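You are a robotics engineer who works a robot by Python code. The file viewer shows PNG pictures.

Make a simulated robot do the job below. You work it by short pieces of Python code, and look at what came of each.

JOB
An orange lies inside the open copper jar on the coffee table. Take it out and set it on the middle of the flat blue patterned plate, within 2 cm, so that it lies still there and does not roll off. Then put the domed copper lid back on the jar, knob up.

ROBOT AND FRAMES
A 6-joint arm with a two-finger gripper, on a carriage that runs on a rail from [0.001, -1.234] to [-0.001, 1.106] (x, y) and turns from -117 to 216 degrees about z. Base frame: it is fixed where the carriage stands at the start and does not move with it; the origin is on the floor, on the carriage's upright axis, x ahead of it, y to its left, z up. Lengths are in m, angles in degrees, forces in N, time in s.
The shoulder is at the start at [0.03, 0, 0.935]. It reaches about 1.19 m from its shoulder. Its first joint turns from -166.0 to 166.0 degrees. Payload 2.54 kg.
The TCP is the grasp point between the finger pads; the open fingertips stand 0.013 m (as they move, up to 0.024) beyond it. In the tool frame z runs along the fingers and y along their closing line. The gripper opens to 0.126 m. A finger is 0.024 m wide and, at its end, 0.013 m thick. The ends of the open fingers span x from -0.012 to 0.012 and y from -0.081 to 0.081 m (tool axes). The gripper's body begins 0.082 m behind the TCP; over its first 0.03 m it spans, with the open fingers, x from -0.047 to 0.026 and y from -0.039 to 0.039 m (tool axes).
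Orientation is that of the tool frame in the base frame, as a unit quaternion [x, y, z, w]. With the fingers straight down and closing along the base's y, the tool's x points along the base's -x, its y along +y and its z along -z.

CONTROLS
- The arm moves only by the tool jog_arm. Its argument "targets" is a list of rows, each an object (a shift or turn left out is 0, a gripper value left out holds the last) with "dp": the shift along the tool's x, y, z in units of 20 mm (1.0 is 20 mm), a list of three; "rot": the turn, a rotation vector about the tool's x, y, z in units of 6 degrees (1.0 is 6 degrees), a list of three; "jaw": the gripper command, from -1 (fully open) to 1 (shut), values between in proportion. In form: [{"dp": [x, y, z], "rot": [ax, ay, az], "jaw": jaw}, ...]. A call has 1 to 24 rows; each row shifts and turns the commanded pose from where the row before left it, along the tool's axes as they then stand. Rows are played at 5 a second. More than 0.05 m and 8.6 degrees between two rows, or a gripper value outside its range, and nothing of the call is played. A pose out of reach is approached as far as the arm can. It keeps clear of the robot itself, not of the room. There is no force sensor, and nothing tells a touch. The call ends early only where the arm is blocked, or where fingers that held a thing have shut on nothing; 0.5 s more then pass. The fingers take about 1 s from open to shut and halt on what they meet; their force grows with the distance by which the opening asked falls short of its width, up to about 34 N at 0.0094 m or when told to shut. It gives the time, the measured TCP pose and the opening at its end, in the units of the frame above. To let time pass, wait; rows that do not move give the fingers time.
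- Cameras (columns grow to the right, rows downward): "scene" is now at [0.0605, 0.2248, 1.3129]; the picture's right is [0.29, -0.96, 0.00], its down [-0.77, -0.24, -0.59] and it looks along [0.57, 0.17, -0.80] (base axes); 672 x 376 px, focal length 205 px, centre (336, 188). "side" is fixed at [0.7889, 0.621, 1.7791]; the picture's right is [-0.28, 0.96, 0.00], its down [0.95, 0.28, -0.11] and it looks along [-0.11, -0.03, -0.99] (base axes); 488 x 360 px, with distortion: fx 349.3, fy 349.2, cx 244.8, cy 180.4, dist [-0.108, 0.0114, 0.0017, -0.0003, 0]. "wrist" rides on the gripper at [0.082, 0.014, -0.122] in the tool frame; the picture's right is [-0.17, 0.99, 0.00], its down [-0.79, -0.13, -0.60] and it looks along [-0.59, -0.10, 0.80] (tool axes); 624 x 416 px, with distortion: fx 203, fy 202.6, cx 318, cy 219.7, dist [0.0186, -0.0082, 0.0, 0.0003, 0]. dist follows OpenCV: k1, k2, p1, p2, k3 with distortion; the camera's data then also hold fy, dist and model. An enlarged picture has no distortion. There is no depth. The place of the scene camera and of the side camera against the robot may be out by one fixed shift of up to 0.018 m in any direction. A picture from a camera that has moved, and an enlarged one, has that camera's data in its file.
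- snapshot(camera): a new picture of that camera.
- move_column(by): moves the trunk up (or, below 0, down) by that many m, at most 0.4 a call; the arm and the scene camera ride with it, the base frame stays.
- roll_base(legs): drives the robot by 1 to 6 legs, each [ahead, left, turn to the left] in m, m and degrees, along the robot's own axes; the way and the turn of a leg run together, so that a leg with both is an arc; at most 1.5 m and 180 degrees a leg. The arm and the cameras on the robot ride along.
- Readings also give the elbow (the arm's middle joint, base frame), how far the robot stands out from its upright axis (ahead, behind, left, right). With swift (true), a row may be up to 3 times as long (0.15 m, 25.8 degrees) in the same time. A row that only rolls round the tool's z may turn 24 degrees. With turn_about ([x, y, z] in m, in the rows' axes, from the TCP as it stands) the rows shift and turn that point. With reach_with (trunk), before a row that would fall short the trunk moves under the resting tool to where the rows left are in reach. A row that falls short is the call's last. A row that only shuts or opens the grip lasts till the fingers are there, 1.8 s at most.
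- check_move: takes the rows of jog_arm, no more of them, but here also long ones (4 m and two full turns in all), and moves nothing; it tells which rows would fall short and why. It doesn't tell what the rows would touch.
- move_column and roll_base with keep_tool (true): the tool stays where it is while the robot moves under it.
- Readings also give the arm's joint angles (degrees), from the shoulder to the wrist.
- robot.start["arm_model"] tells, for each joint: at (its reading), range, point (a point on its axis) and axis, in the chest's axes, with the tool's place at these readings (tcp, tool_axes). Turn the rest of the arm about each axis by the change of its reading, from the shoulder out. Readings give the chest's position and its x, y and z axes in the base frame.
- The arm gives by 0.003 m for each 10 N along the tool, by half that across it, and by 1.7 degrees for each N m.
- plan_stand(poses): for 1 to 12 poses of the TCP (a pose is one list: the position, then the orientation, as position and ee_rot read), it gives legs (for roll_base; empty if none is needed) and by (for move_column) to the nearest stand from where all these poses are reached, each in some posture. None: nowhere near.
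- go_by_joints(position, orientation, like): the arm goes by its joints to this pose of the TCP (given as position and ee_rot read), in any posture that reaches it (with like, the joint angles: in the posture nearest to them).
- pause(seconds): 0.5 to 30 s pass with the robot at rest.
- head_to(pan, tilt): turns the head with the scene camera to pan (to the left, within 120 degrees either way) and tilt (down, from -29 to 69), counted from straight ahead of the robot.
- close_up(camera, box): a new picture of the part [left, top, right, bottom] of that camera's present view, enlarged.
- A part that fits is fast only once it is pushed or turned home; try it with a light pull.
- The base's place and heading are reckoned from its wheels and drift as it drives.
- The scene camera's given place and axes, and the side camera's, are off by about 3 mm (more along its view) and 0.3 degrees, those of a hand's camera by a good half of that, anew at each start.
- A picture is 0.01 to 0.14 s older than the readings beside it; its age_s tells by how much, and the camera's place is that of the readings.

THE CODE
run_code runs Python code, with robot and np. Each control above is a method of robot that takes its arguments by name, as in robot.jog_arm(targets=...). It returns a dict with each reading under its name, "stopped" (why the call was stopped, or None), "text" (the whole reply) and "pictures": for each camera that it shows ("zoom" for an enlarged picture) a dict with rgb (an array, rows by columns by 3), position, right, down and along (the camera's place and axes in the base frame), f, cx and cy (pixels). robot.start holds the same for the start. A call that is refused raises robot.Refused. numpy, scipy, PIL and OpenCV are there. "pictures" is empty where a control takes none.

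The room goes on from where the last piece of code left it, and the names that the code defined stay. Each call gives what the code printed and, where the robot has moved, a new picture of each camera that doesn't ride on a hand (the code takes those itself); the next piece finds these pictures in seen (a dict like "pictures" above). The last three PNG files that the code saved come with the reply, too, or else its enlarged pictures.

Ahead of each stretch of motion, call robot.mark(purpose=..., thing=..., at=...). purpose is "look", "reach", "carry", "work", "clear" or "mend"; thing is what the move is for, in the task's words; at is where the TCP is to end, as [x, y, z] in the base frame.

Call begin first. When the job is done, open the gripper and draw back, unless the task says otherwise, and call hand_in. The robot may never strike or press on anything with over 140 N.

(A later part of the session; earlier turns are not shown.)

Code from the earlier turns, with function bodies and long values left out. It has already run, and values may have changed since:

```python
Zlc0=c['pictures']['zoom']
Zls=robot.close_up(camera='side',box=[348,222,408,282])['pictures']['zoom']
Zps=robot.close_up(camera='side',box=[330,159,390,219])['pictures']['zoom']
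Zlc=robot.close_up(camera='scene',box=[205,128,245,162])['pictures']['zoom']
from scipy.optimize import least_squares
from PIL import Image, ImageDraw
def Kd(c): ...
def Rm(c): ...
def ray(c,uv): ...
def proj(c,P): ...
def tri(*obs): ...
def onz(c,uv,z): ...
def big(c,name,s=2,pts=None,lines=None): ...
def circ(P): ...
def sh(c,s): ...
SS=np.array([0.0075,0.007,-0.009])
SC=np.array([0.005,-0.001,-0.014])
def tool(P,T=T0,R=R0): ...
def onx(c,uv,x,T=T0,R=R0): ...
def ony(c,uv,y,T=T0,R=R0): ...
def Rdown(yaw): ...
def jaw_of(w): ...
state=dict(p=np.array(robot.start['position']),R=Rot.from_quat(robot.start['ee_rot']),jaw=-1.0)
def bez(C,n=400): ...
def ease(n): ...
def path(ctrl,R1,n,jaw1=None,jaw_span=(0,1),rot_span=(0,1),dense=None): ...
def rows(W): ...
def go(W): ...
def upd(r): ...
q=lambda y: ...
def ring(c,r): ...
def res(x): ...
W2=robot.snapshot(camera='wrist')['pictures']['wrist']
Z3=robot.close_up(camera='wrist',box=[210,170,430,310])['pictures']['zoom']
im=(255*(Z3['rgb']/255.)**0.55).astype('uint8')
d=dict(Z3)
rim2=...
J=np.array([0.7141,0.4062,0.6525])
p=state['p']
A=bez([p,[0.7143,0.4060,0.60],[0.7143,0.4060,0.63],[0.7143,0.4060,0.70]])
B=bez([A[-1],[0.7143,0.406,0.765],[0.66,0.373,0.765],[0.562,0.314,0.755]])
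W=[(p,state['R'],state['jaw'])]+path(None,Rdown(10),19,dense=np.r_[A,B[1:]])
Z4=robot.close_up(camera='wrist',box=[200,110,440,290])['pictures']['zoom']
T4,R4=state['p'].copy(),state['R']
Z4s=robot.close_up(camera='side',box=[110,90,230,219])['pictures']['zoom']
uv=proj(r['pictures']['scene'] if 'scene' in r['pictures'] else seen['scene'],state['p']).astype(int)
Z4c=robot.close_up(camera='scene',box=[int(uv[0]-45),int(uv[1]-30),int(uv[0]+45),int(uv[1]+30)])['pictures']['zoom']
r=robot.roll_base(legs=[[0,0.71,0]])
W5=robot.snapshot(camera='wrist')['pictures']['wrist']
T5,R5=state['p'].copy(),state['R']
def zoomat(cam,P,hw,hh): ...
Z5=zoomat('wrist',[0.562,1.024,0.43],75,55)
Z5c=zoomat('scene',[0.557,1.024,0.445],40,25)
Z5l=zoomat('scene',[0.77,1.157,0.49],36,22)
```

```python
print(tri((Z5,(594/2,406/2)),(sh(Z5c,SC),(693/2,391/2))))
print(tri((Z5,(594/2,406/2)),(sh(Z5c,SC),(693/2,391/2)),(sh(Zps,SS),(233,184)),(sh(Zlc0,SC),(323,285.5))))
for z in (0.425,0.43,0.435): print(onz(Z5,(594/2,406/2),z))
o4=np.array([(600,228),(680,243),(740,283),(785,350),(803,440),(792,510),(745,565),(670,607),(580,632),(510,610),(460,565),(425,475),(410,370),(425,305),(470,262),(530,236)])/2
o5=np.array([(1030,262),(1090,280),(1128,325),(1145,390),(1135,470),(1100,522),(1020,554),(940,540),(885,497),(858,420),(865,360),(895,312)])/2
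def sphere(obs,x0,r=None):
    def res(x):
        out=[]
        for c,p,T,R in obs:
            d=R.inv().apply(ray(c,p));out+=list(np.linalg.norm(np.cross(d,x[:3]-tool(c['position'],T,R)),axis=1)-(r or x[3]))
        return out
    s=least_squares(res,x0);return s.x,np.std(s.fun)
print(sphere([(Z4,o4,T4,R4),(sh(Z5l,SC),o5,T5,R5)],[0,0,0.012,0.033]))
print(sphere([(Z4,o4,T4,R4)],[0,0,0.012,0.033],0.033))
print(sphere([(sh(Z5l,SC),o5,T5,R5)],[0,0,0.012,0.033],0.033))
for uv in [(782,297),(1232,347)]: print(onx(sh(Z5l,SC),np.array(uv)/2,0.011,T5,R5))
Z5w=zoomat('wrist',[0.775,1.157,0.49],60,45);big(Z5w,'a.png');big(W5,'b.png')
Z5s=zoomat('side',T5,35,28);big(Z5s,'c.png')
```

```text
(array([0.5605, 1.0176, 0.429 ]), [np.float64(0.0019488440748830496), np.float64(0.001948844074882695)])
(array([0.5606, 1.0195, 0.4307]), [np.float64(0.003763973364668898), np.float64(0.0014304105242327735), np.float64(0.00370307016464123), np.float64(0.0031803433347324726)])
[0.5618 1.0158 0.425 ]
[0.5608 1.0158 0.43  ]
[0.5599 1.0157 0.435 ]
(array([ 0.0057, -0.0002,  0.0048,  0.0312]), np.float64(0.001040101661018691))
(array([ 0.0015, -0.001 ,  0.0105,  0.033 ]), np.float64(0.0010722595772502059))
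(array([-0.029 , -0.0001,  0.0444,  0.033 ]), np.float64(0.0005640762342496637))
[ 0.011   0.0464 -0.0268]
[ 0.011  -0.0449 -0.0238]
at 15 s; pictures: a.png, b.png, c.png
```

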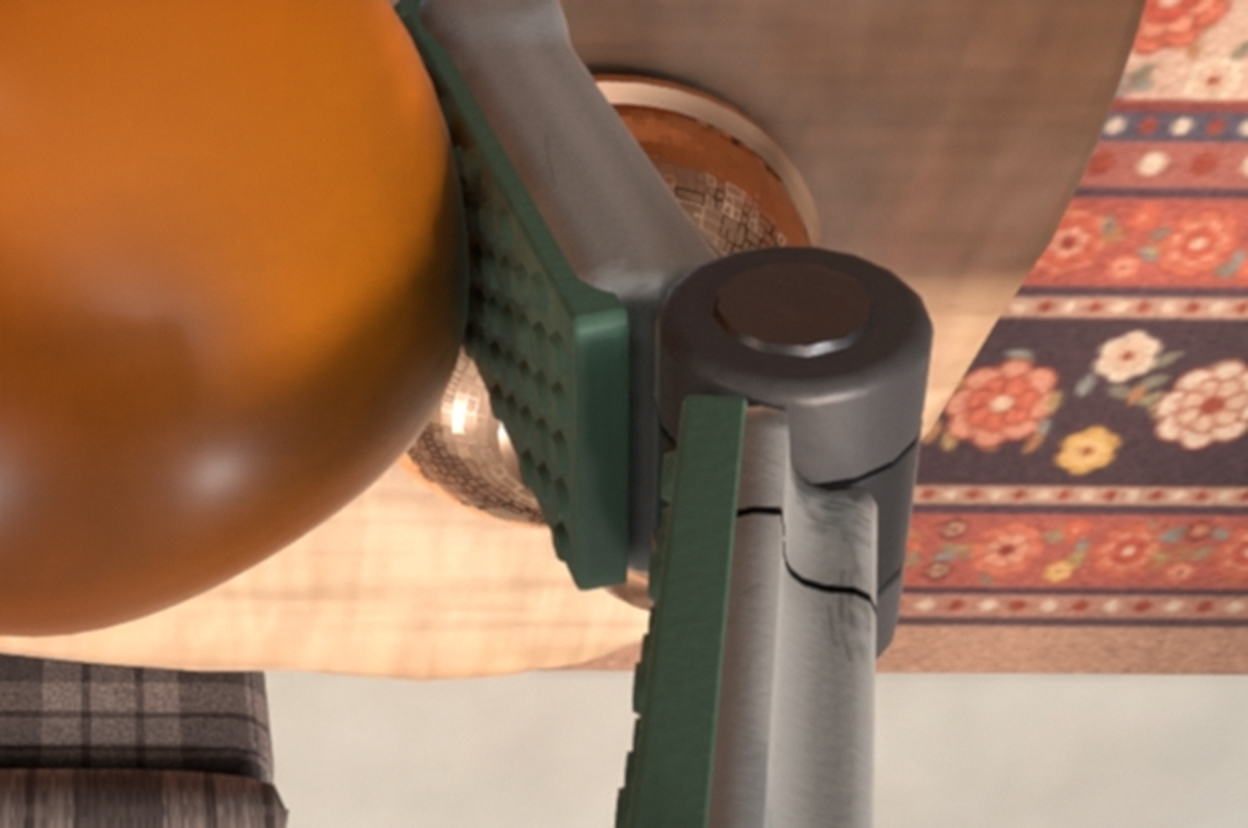

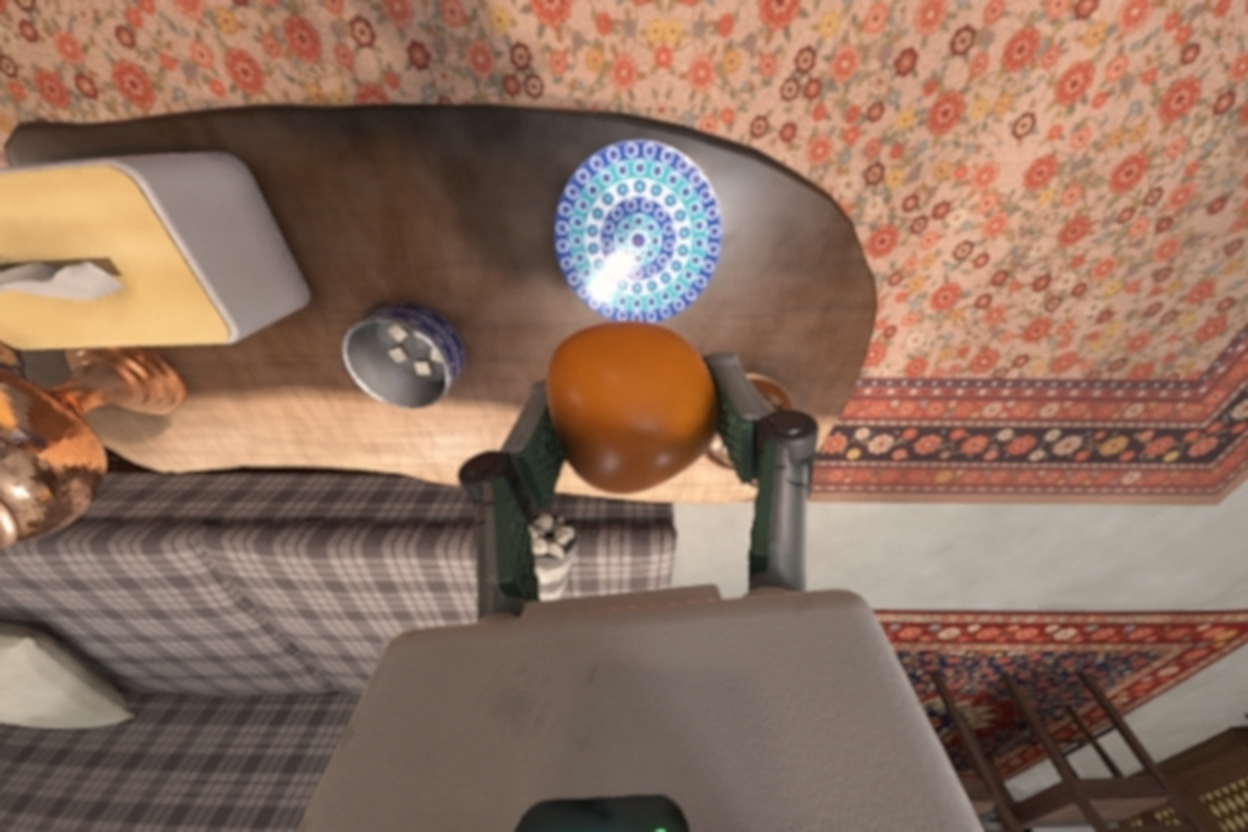

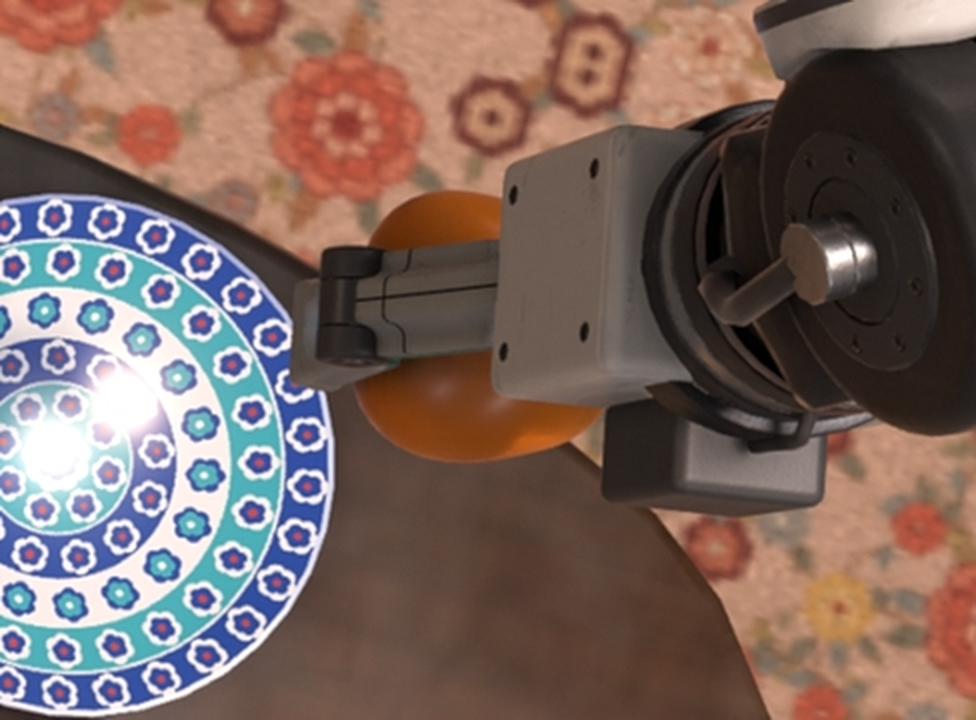

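```python
robot.mark(purpose='carry',thing='orange',at=[0.562,1.0162,0.473])
r=go(path([[0.562,1.0162,0.497]],Rdown(10.3),11))
T6,R6=state['p'].copy(),state['R']
Z6=robot.close_up(camera='wrist',box=[200,70,440,270])['pictures']['zoom'];big(Z6,'a.png')
Z6c=zoomat('scene',[0.557,1.018,0.46],36,22);big(Z6c,'b.png')
Z6l=zoomat('wrist',[0.775,1.15,0.49],90,65);big(Z6l,'c.png')
```

```text
time_s: 18.0
position: [0.5617, 1.0151, 0.4973]
ee_rot: [-0.09, 0.996, -0.001, -0.001]
grip_width: 0.0531
joint angles: [-30.6, 64.3, 0.0, 163.5, -0.1, 90.1, 20.5]
elbow: [0.3745, 0.9019, 1.1304]
joints allow a turn about the tool's z of: [150.0, -190.0]
trunk travel left (down, up): [-0.155, 0.335]
robot x, y, heading: [-0.001, 0.7011, 0.3]
stands out: [0.616, 0.238, 0.637, 2.163]
chest position: [-0.0012, 0.6991, 0.9355]
chest axes: [[1.0, 0.0031, 0.0], [-0.0031, 1.0, 0.0], [0.0, 0.0, 1.0]]
head pan, tilt: [17.1, 53.6]
aim [0.562  1.0162 0.497 ] err [-0.0003 -0.0011  0.0003] [-0.1244  0.1038  0.0266]
at 18 s; pictures: scene, side, a.png, b.png, c.png
```

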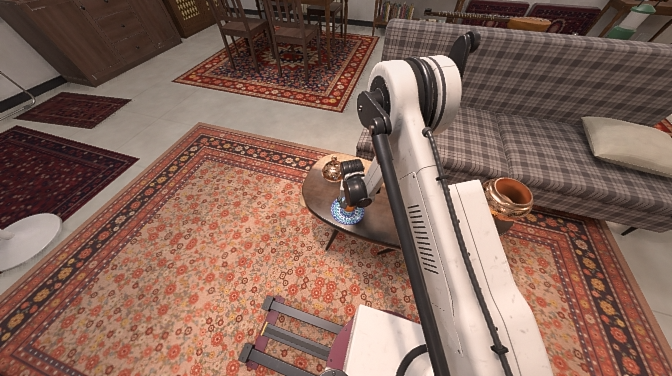

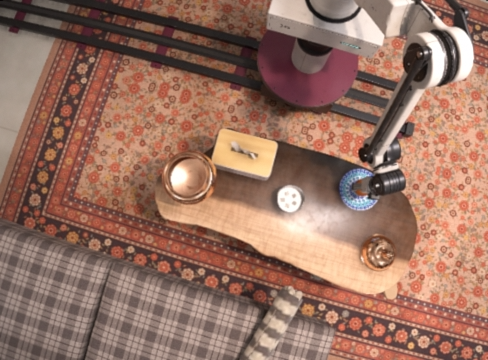

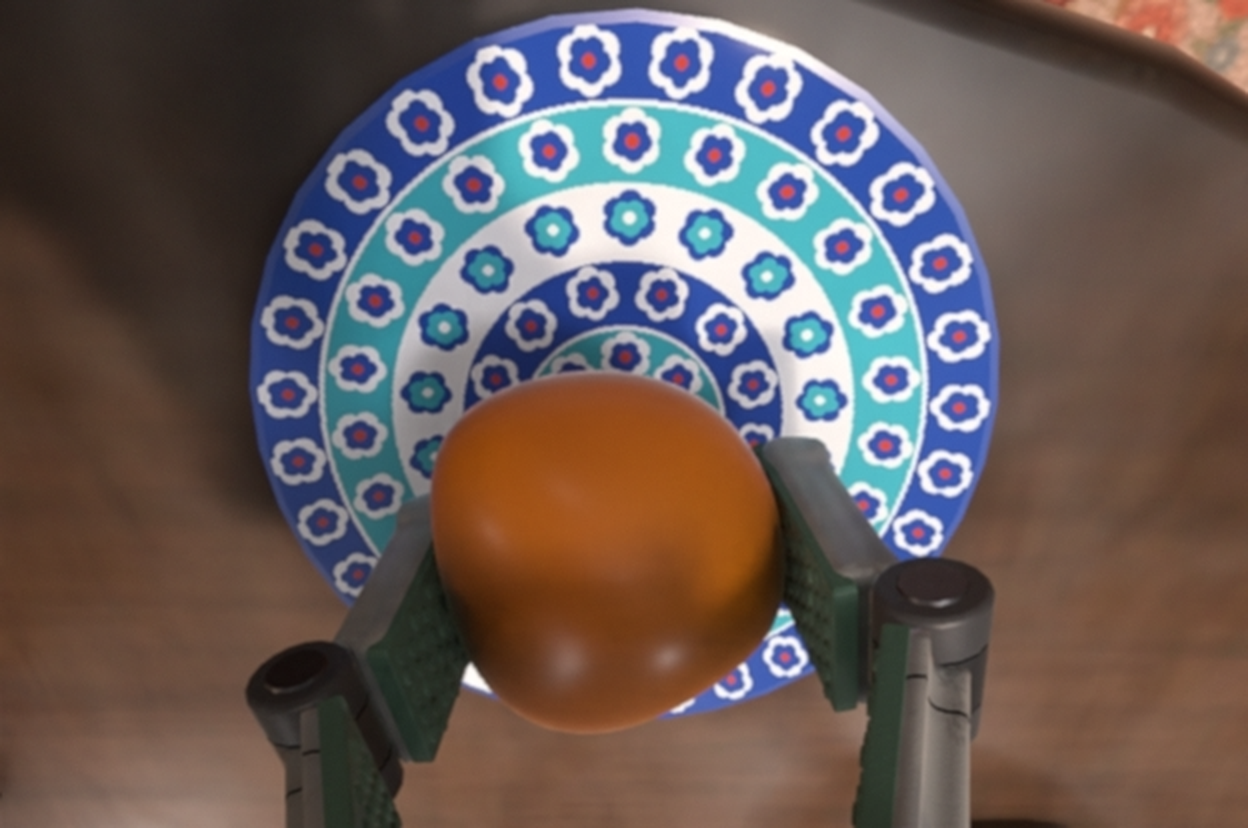

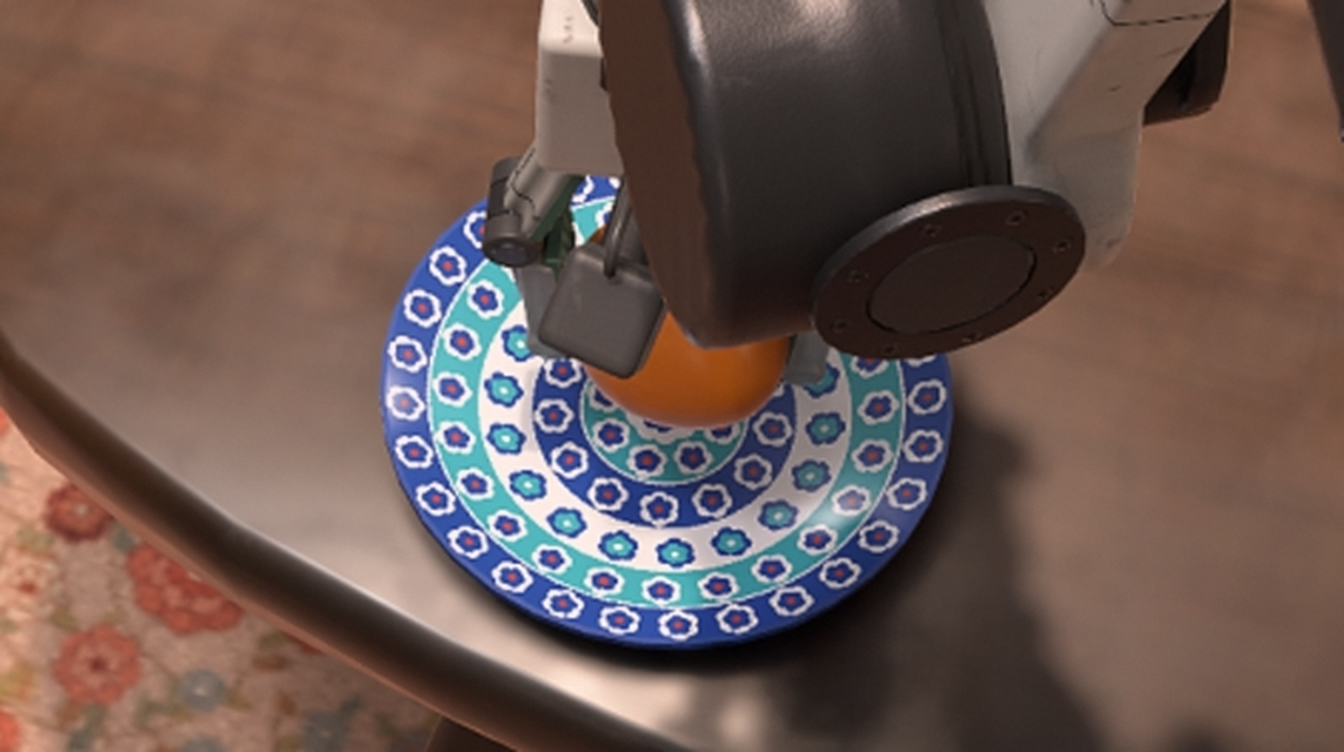

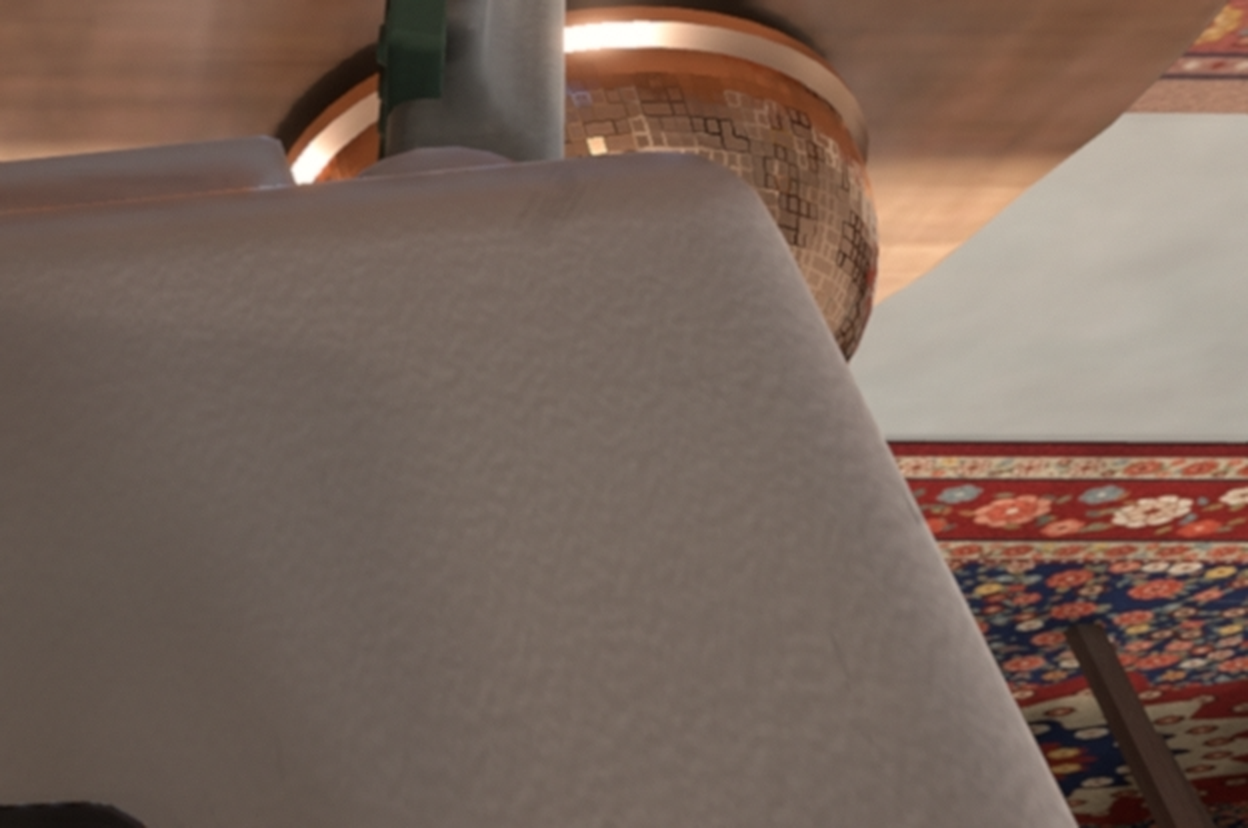

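```python
m=np.array([(596,334,626,357),(568,272,593,293),(627,274,661,294),(515,303,531,326),(679,308,721,329),(708,361,752,384),(483,355,495,379),
(599,203,629,218),(536,214,553,230),(662,217,705,233),(481,250,488,270),(716,256,767,276),(441,304,444,326),(753,312,807,334),(422,369,427,392),(768,377,820,400),
(601,133,632,141),(387,274,375,300),(807,285,878,311),(363,406,360,435),(826,416,885,445),
(568,68,589,60),(638,70,682,63),(320,290,292,323),(874,302,959,336),(310,426,298,461),(877,439,945,473)])/2
for a in m: print(tri((Z5,a[:2]),(Z6,a[2:])))
def res(x):
    out=[]
    c=sh(Z5,[x[0],x[1],0])
    for a in m:
        p,e=tri((c,a[:2]),(Z6,a[2:]));out+=list(proj(Z6,p)-a[2:])
    return out
# scale only
for idx in (slice(0,7),slice(7,16),slice(16,21),slice(21,27)):
    def f(z):
        A=onz(Z5,m[idx,:2],z[0]);B=onz(Z6,m[idx,2:],z[0]);return [np.linalg.norm(A-A.mean(0))-np.linalg.norm(B-B.mean(0))]
    z=least_squares(f,[0.43]).x[0];print(z,circ(onz(Z6,m[idx,2:][1:],z)))
print(robot.check_move(targets=rows(path([[0.562,1.016,0.468]],Rdown(10.3),3)))['text'])
```

```text
(array([0.5421, 1.0171, 0.4409]), [np.float64(0.0011722667966758838), np.float64(0.0011722667966757123)])
(array([0.5287, 1.01  , 0.4411]), [np.float64(0.0012377716996153944), np.float64(0.0012377716996151973)])
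(array([0.5284, 1.0242, 0.4432]), [np.float64(0.0009029929694964506), np.float64(0.0009029929694953598)])
(array([0.5363, 0.9967, 0.4378]), [np.float64(0.0012692300041886738), np.float64(0.0012692300041886654)])
(array([0.5355, 1.0372, 0.4427]), [np.float64(0.0007707747136792347), np.float64(0.0007707747136791438)])
(array([0.5474, 1.0451, 0.4425]), [np.float64(0.0006828331481628918), np.float64(0.000682833148162414)])
(array([0.5484, 0.9881, 0.437 ]), [np.float64(0.0011598490269341501), np.float64(0.0011598490269343568)])
(array([0.5133, 1.0172, 0.4476]), [np.float64(0.0010528217720767044), np.float64(0.00105282177207675)])
(array([0.517 , 1.0021, 0.4385]), [np.float64(0.0012504390833967959), np.float64(0.001250439083396872)])
(array([0.5155, 1.0318, 0.4498]), [np.float64(0.0007483056393355331), np.float64(0.0007483056393357729)])
(array([0.5254, 0.9882, 0.4353]), [np.float64(0.0012424016718363133), np.float64(0.0012424016718362407)])
(array([0.5237, 1.0451, 0.4472]), [np.float64(0.000489289020644718), np.float64(0.0004892890206444877)])
(array([0.5376, 0.9775, 0.4337]), [np.float64(0.0011671401142278512), np.float64(0.0011671401142274618)])
(array([0.536 , 1.0553, 0.4439]), [np.float64(0.0005189526420690498), np.float64(0.0005189526420694273)])
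(array([0.5525, 0.972 , 0.4343]), [np.float64(0.0012029886446909004), np.float64(0.001202988644690646)])
(array([0.5507, 1.0605, 0.4428]), [np.float64(0.0005900685868329872), np.float64(0.0005900685868332633)])
(array([0.4984, 1.0173, 0.4653]), [np.float64(0.0009940021864271954), np.float64(0.000994002186427481)])
(array([0.5308, 0.9645, 0.4378]), [np.float64(0.0011966945643764788), np.float64(0.0011966945643761158)])
(array([0.5291, 1.0672, 0.4508]), [np.float64(0.0004041126448077631), np.float64(0.0004041126448072769)])
(array([0.5605, 0.9568, 0.44  ]), [np.float64(0.001236348779958546), np.float64(0.0012363487799585886)])
(array([0.5588, 1.0753, 0.4478]), [np.float64(0.0003741201629949384), np.float64(0.0003741201629954399)])
(array([0.4878, 1.0098, 0.4497]), [np.float64(0.0012943523838993653), np.float64(0.0012943523838996748)])
(array([0.486 , 1.0235, 0.4971]), [np.float64(0.0002075632591682473), np.float64(0.00020756325916808694)])
(array([0.5339, 0.9483, 0.4436]), [np.float64(0.0012072031062231618), np.float64(0.0012072031062232561)])
(array([0.5322, 1.083 , 0.4547]), [np.float64(3.5867706956202814e-05), np.float64(3.5867706955896615e-05)])
(array([0.5645, 0.9434, 0.4453]), [np.float64(0.0012557300402429802), np.float64(0.0012557300402429856)])
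(array([0.5631, 1.0882, 0.4525]), [np.float64(0.0003560318253721055), np.float64(0.0003560318253718056)])
0.43434893491910603 [0.5609 1.018  0.0311 0.0001]
0.43452585588499765 [0.5614 1.0181 0.0458 0.0001]
0.440738064822399 [0.561  1.0181 0.06   0.    ]
0.44628633236309645 [0.5615 1.018  0.0733 0.    ]
every row is in reach
at 18 s; pictures: scene, side
```

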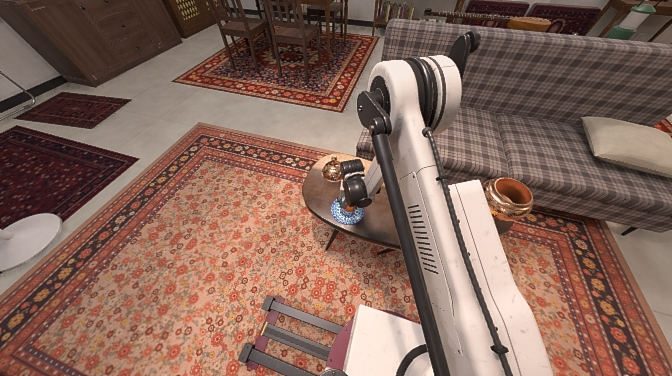

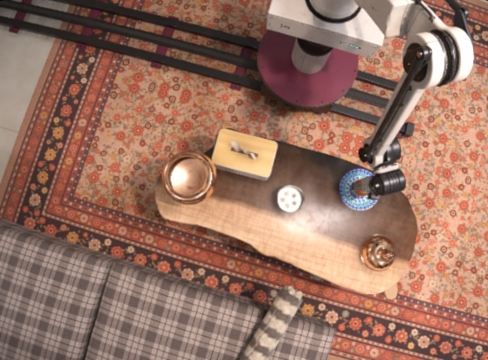

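```python
robot.mark(purpose='carry',thing='orange',at=[0.5622,1.018,0.4745])
r=go(path([[0.5622,1.018,0.487],[0.5622,1.018,0.4745]],Rdown(10.3),5))
T7,R7=state['p'].copy(),state['R']
Z7=robot.close_up(camera='wrist',box=[200,70,440,270])['pictures']['zoom'];big(Z7,'a.png')
d=dict(Z7);d['rgb']=(Z7['rgb'].astype(float)+Z6['rgb'])/2;big(d,'b.png')
```

```text
time_s: 19.3
position: [0.562, 1.0191, 0.4753]
ee_rot: [-0.09, 0.996, -0.001, 0.0]
grip_width: 0.0531
joint angles: [-30.8, 67.1, 0.0, 164.5, -0.1, 90.1, 20.8]
elbow: [0.3799, 0.911, 1.1089]
joints allow a turn about the tool's z of: [150.0, -190.0]
trunk travel left (down, up): [-0.155, 0.335]
robot x, y, heading: [-0.001, 0.7011, 0.3]
stands out: [0.616, 0.238, 0.637, 2.163]
chest position: [-0.0011, 0.6991, 0.9355]
chest axes: [[1.0, 0.0031, -0.0001], [-0.0031, 1.0, 0.0], [0.0001, 0.0, 1.0]]
head pan, tilt: [17.1, 53.6]
aim [0.5622 1.018  0.4745] err [-0.0002  0.0011  0.0008] [-0.1141 -0.0103  0.0266]
at 19 s; pictures: scene, side, a.png, b.png
```

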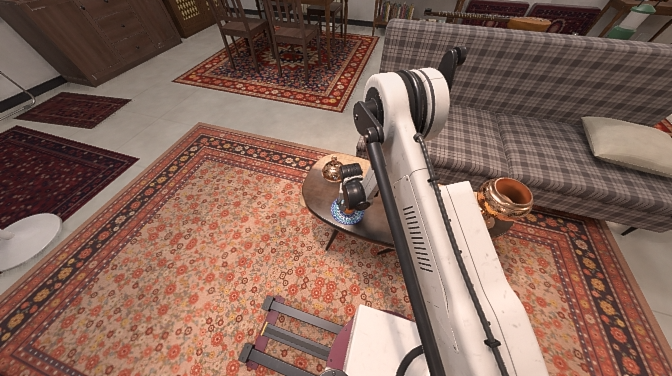

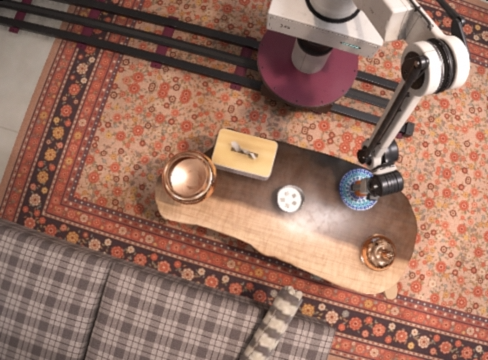

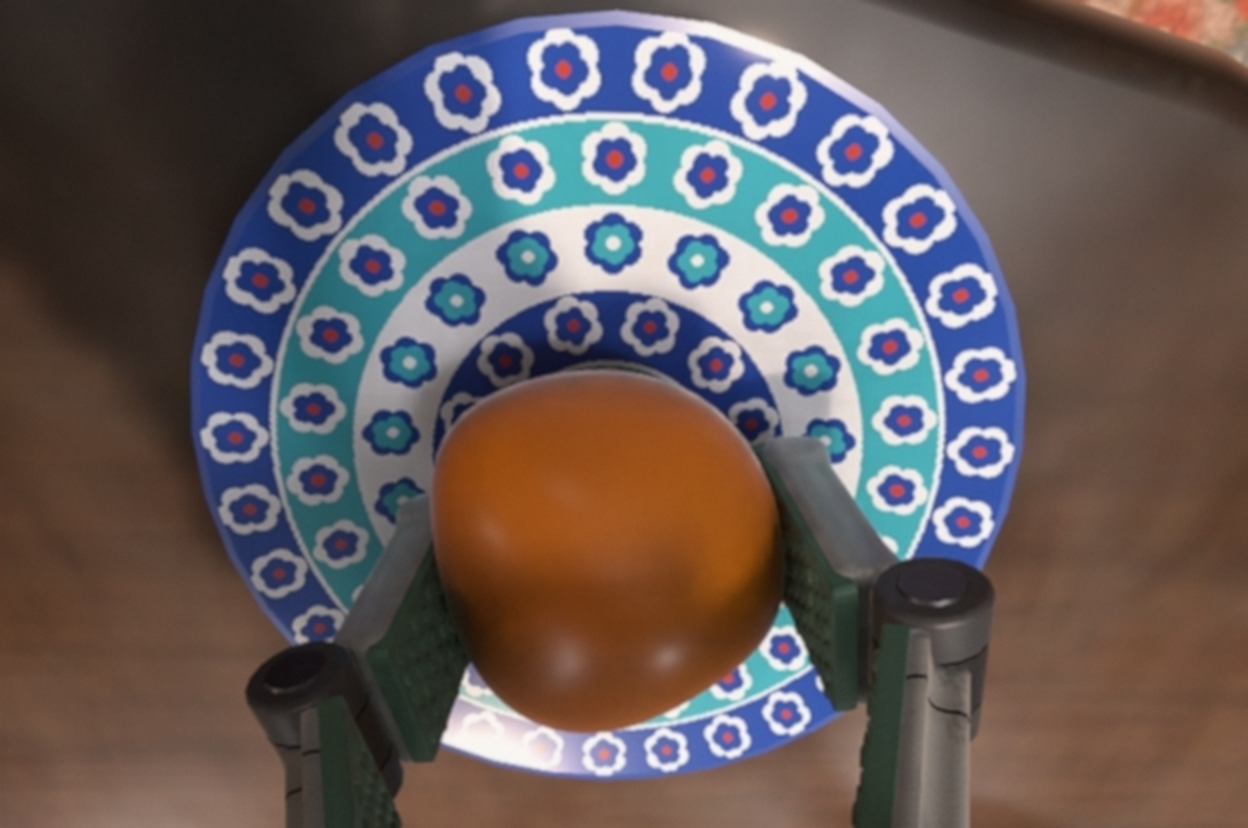

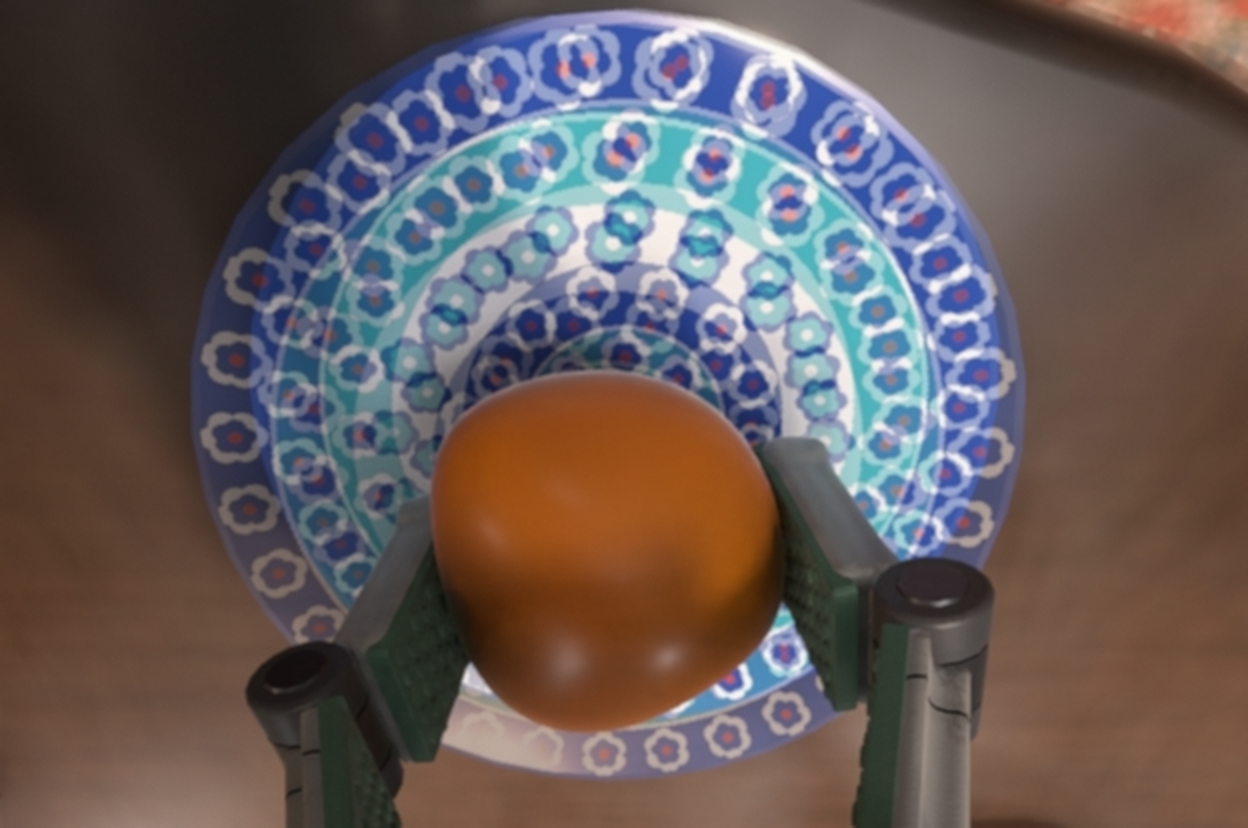

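```python
m7=np.array([(573,326),(650,327),(506,361),(716,365),(613,243),(527,257),(697,261),(456,300),(767,307),(409,362),(812,370),(391,432),(614,158),(330,335),(891,346),(318,480),(897,490),(563,69),(669,71),(236,360),(980,375),(249,509),(963,522)])/2
idx=[1,2,3,4,7,8,9,10,11,12,13,14,16,17,18,19,20,21,22,23,24,25,26]
zs=np.r_[[0.4344]*16,[0.4407]*5,[0.4463]*6]
PP=np.array([onz(Z6,m[i,2:],zs[i]) for i in idx])
s=least_squares(lambda x:(proj(sh(Z7,x),PP)-m7).ravel(),[0,0,0]);print('cam corr',s.x,np.std(s.fun),Z7['position']-Z6['position'],T7-T6)
def edge(im,col,r0,r1):
    a=im[r0:r1,col-3:col+4].astype(float).mean(1);return np.round(a[:,2]/a[:,0],2)
for c in (280,300,330):
    print(edge(Z6['rgb'],c,181,196));print(edge(Z7['rgb'],c,181,196))
print(edge(Z6['rgb'],292,360,372));print(edge(Z7['rgb'],292,360,372))
Z7b=robot.close_up(camera='wrist',box=[200,110,440,290])['pictures']['zoom'];
im=Image.fromarray(Z7b['rgb']).resize((1248,832),Image.LANCZOS);d=ImageDraw.Draw(im)
for u,v in o4*2:d.ellipse([u-1,v-1,u+1,v+1],fill=(0,255,0))
im.save('a.png')
```

```text
cam corr [-0.0002  0.0002  0.0004] 0.27292733385401996 [ 0.0004  0.003  -0.0227] [ 0.0003  0.004  -0.022 ]
[1.04 1.11 1.16 1.16 1.07 0.95 0.85 0.75 0.65 0.57 0.5  0.43 0.38 0.35
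 0.32]
[2.55 2.26 1.69 1.25 1.01 0.92 0.87 0.81 0.72 0.65 0.59 0.53 0.48 0.45
 0.41]
[1.3  1.26 1.18 1.05 0.93 0.83 0.72 0.63 0.55 0.48 0.42 0.37 0.33 0.3
 0.28]
[0.98 0.98 1.01 0.96 0.9  0.83 0.74 0.65 0.59 0.53 0.49 0.45 0.41 0.39
 0.37]
[1.62 1.44 1.27 1.18 1.18 1.24 1.28 1.23 1.11 0.95 0.81 0.69 0.6  0.52
 0.45]
[3.58 3.48 3.14 2.34 1.63 1.27 1.11 1.03 0.97 0.9  0.82 0.73 0.65 0.59
 0.53]
[0.3  0.31 0.33 0.36 0.39 0.44 0.49 0.51 0.53 0.55 0.55 0.54]
[0.31 0.31 0.33 0.35 0.42 0.59 0.86 1.08 1.18 1.17 1.12 1.09]
at 19 s; pictures: a.png
```

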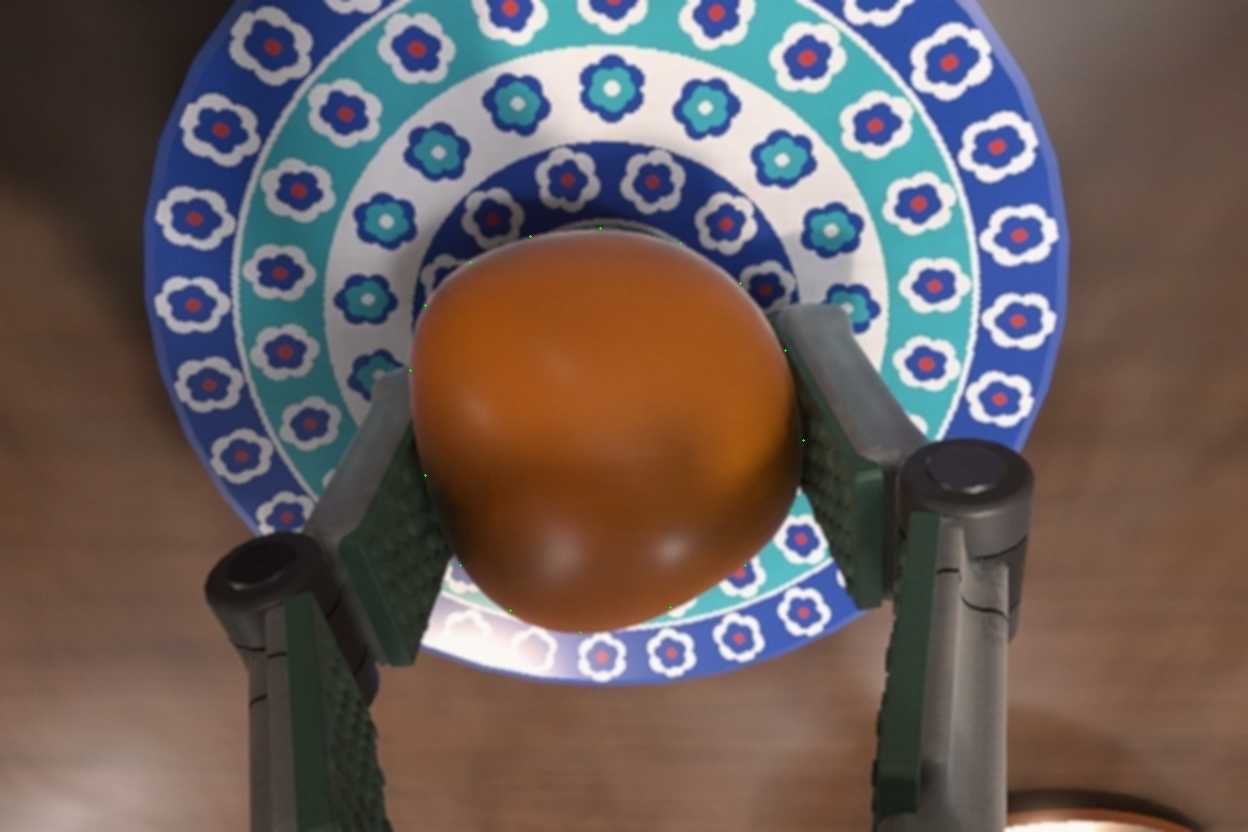

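```python
robot.mark(purpose='carry',thing='orange',at=[0.562,1.0185,0.4735])
r=robot.jog_arm(targets=[dict(dp=[0,0,0.05]),dict(dp=[0,0,0.03]),dict(dp=[0,0,0.005],jaw=jaw_of(0.054)),dict(jaw=jaw_of(0.059)),dict(jaw=jaw_of(0.066)),dict(jaw=jaw_of(0.085))]);upd(r);state['jaw']=jaw_of(0.085)
T8,R8=state['p'].copy(),state['R']
Z8=robot.close_up(camera='wrist',box=[200,70,440,270])['pictures']['zoom'];big(Z8,'a.png')
Z8c=zoomat('scene',[0.557,1.018,0.46],36,22);big(Z8c,'b.png')
Z8l=zoomat('scene',[0.77,1.152,0.50],36,22);big(Z8l,'c.png')
```

```text
time_s: 20.7
position: [0.5623, 1.0185, 0.474]
ee_rot: [-0.09, 0.996, -0.001, 0.0]
grip_width: 0.084
joint angles: [-30.8, 67.4, 0.0, 164.6, -0.1, 90.1, 20.8]
elbow: [0.3838, 0.9138, 1.107]
joints allow a turn about the tool's z of: [150.0, -190.0]
trunk travel left (down, up): [-0.155, 0.335]
robot x, y, heading: [-0.001, 0.7011, 0.3]
stands out: [0.616, 0.238, 0.637, 2.163]
chest position: [-0.0012, 0.6991, 0.9355]
chest axes: [[1.0, 0.0031, 0.0], [-0.0031, 1.0, 0.0], [0.0, 0.0, 1.0]]
head pan, tilt: [17.1, 53.6]
at 21 s; pictures: scene, side, a.png, b.png, c.png
```

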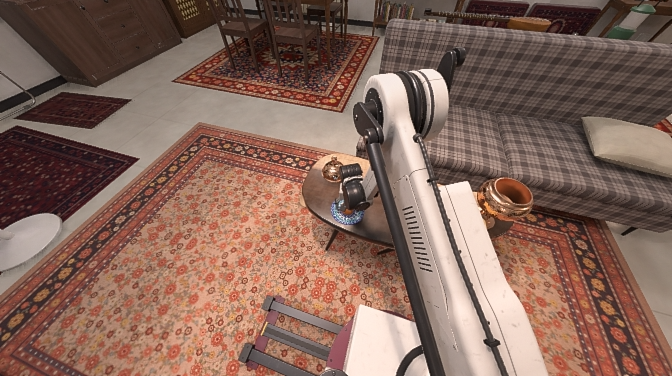

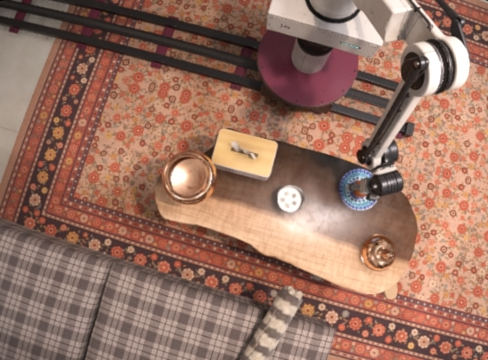

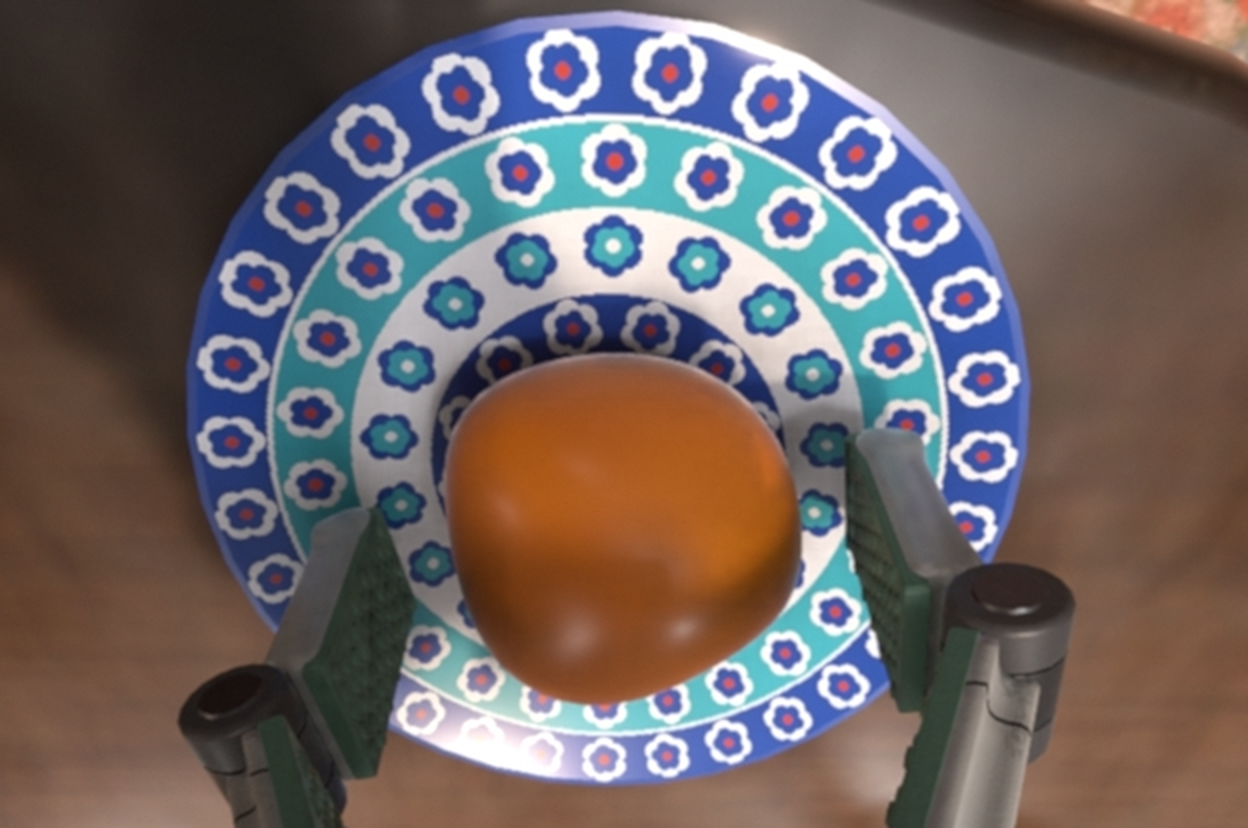

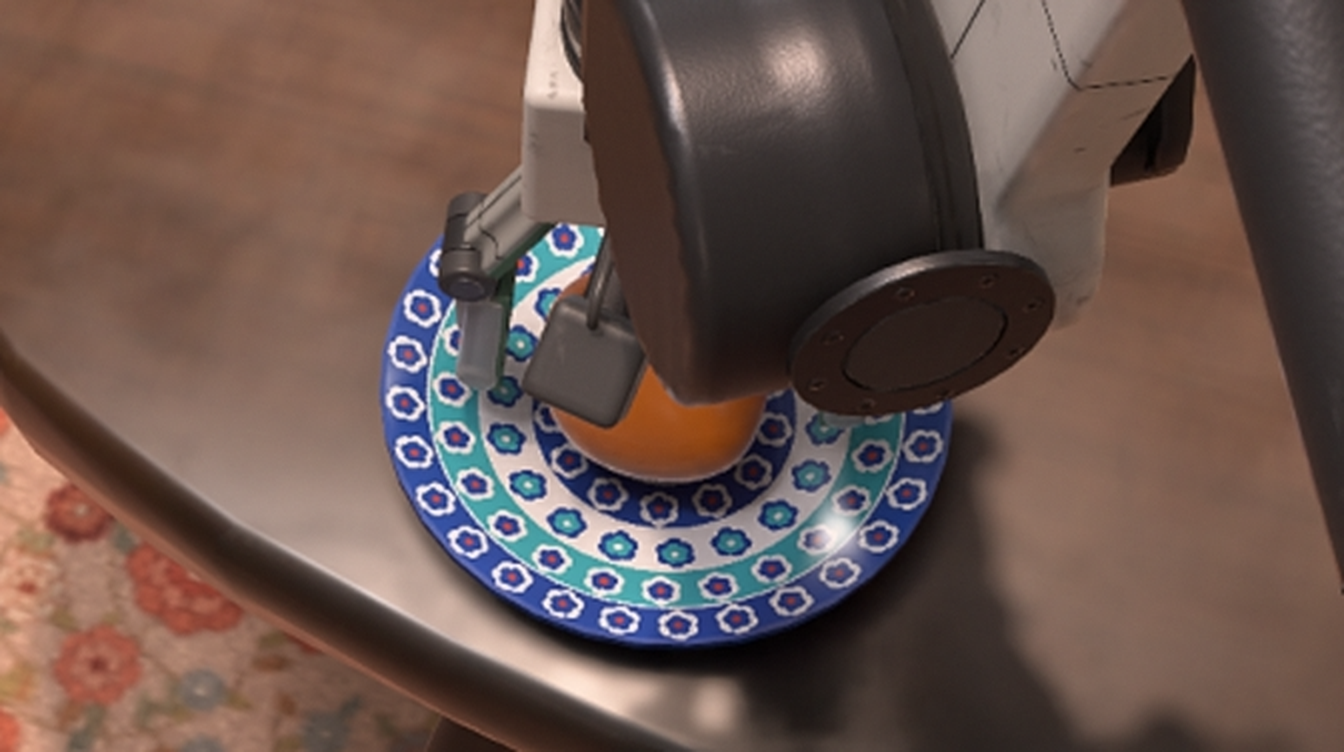

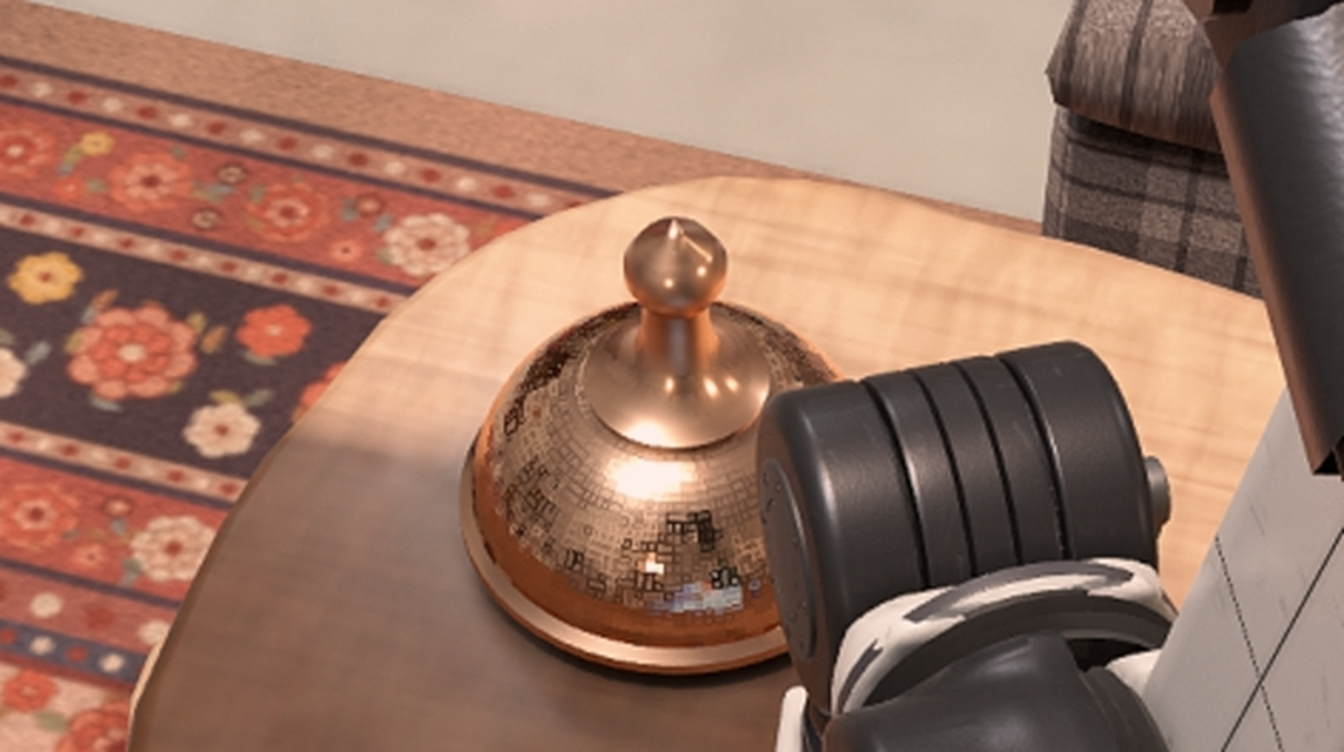

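```python
Z9=robot.close_up(camera='wrist',box=[200,70,440,270])['pictures']['zoom'];big(Z9,'a.png',s=1)
PL=np.array([0.5612,1.018,0.4344])
def fix(c,uv,P):
    r=ray(c,uv);return (np.eye(3)-np.outer(r,r))@(P-c['position'])
SC2=SC+fix(sh(Z5c,SC),(693/2,391/2),PL);SS2=SS+fix(sh(Zps,SS),(233,184),PL);SC0=SC+fix(sh(Zlc0,SC),(323,285.5),PL);print(SC2,SS2,SC0)
print('tip',tri((sh(Zls,SS2),(320,201)),(sh(Zlc,SC0),(225,23)),(sh(Z5l,SC2),(690/2,203/2))))
KB=tri((sh(Zls,SS2),(310,197)),(sh(Zlc,SC0),(241,53)),(sh(Z5l,SC2),(691/2,249/2)));print('ball',KB);KB=KB[0]
c=sh(Z5l,SC2);D=np.linalg.norm(KB-c['position'])
print('ball d',np.linalg.norm(ray(c,(639/2,249/2))-ray(c,(743/2,249/2)))*D,'neck',np.linalg.norm(ray(c,(657/2,305/2))-ray(c,(726/2,305/2)))*D)
lr=np.array([(476,480),(490,545),(560,618),(690,657),(800,633),(880,575),(905,525)])/2
ls=np.array([(132,185),(142,130),(180,86),(235,71),(280,82),(145,235),(190,278),(245,290)])
for z in (0.425,0.43,0.435,0.44): print(z,circ(onz(c,lr,z)),circ(onz(sh(Zls,SS2),ls,z)))
print('jar outer rim',circ(onz(W2,np.array([(215,580),(250,500),(330,425),(450,382),(550,366),(640,362),(750,372),(850,396),(950,440),(1020,505),(1047,580),(1020,665)])/2,0.653)))
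Z9j=zoomat('scene',J-SC2+[0,0,-0.02],40,25);big(Z9j,'b.png')
Z9l=zoomat('wrist',[0.775,1.15,0.435],70,45);big(Z9l,'c.png')
```

```text
[ 0.0083 -0.0021 -0.0122] [ 0.0041  0.0049 -0.009 ] [ 0.009  -0.0027 -0.0133]
tip (array([0.7738, 1.1513, 0.5641]), [np.float64(0.001145967897517779), np.float64(9.44442032928049e-05), np.float64(0.0012262471111587781)])
ball (array([0.7731, 1.1517, 0.546 ]), [np.float64(0.0003171669520279013), np.float64(0.0004561094881525036), np.float64(0.0005349641100694237)])
ball d 0.03104852498327275 neck 0.020644515273692488
0.425 [0.785  1.1556 0.0712 0.0005] [0.7738 1.1556 0.0714 0.0006]
0.43 [0.7809 1.1543 0.0708 0.0005] [0.7739 1.1536 0.0712 0.0006]
0.435 [0.7768 1.1529 0.0704 0.0005] [0.7739 1.1517 0.0709 0.0006]
0.44 [0.7727 1.1516 0.07   0.0005] [0.774  1.1497 0.0706 0.0006]
jar outer rim [0.7151 0.4069 0.0669 0.0003]
at 21 s; pictures: a.png, b.png, c.png
```

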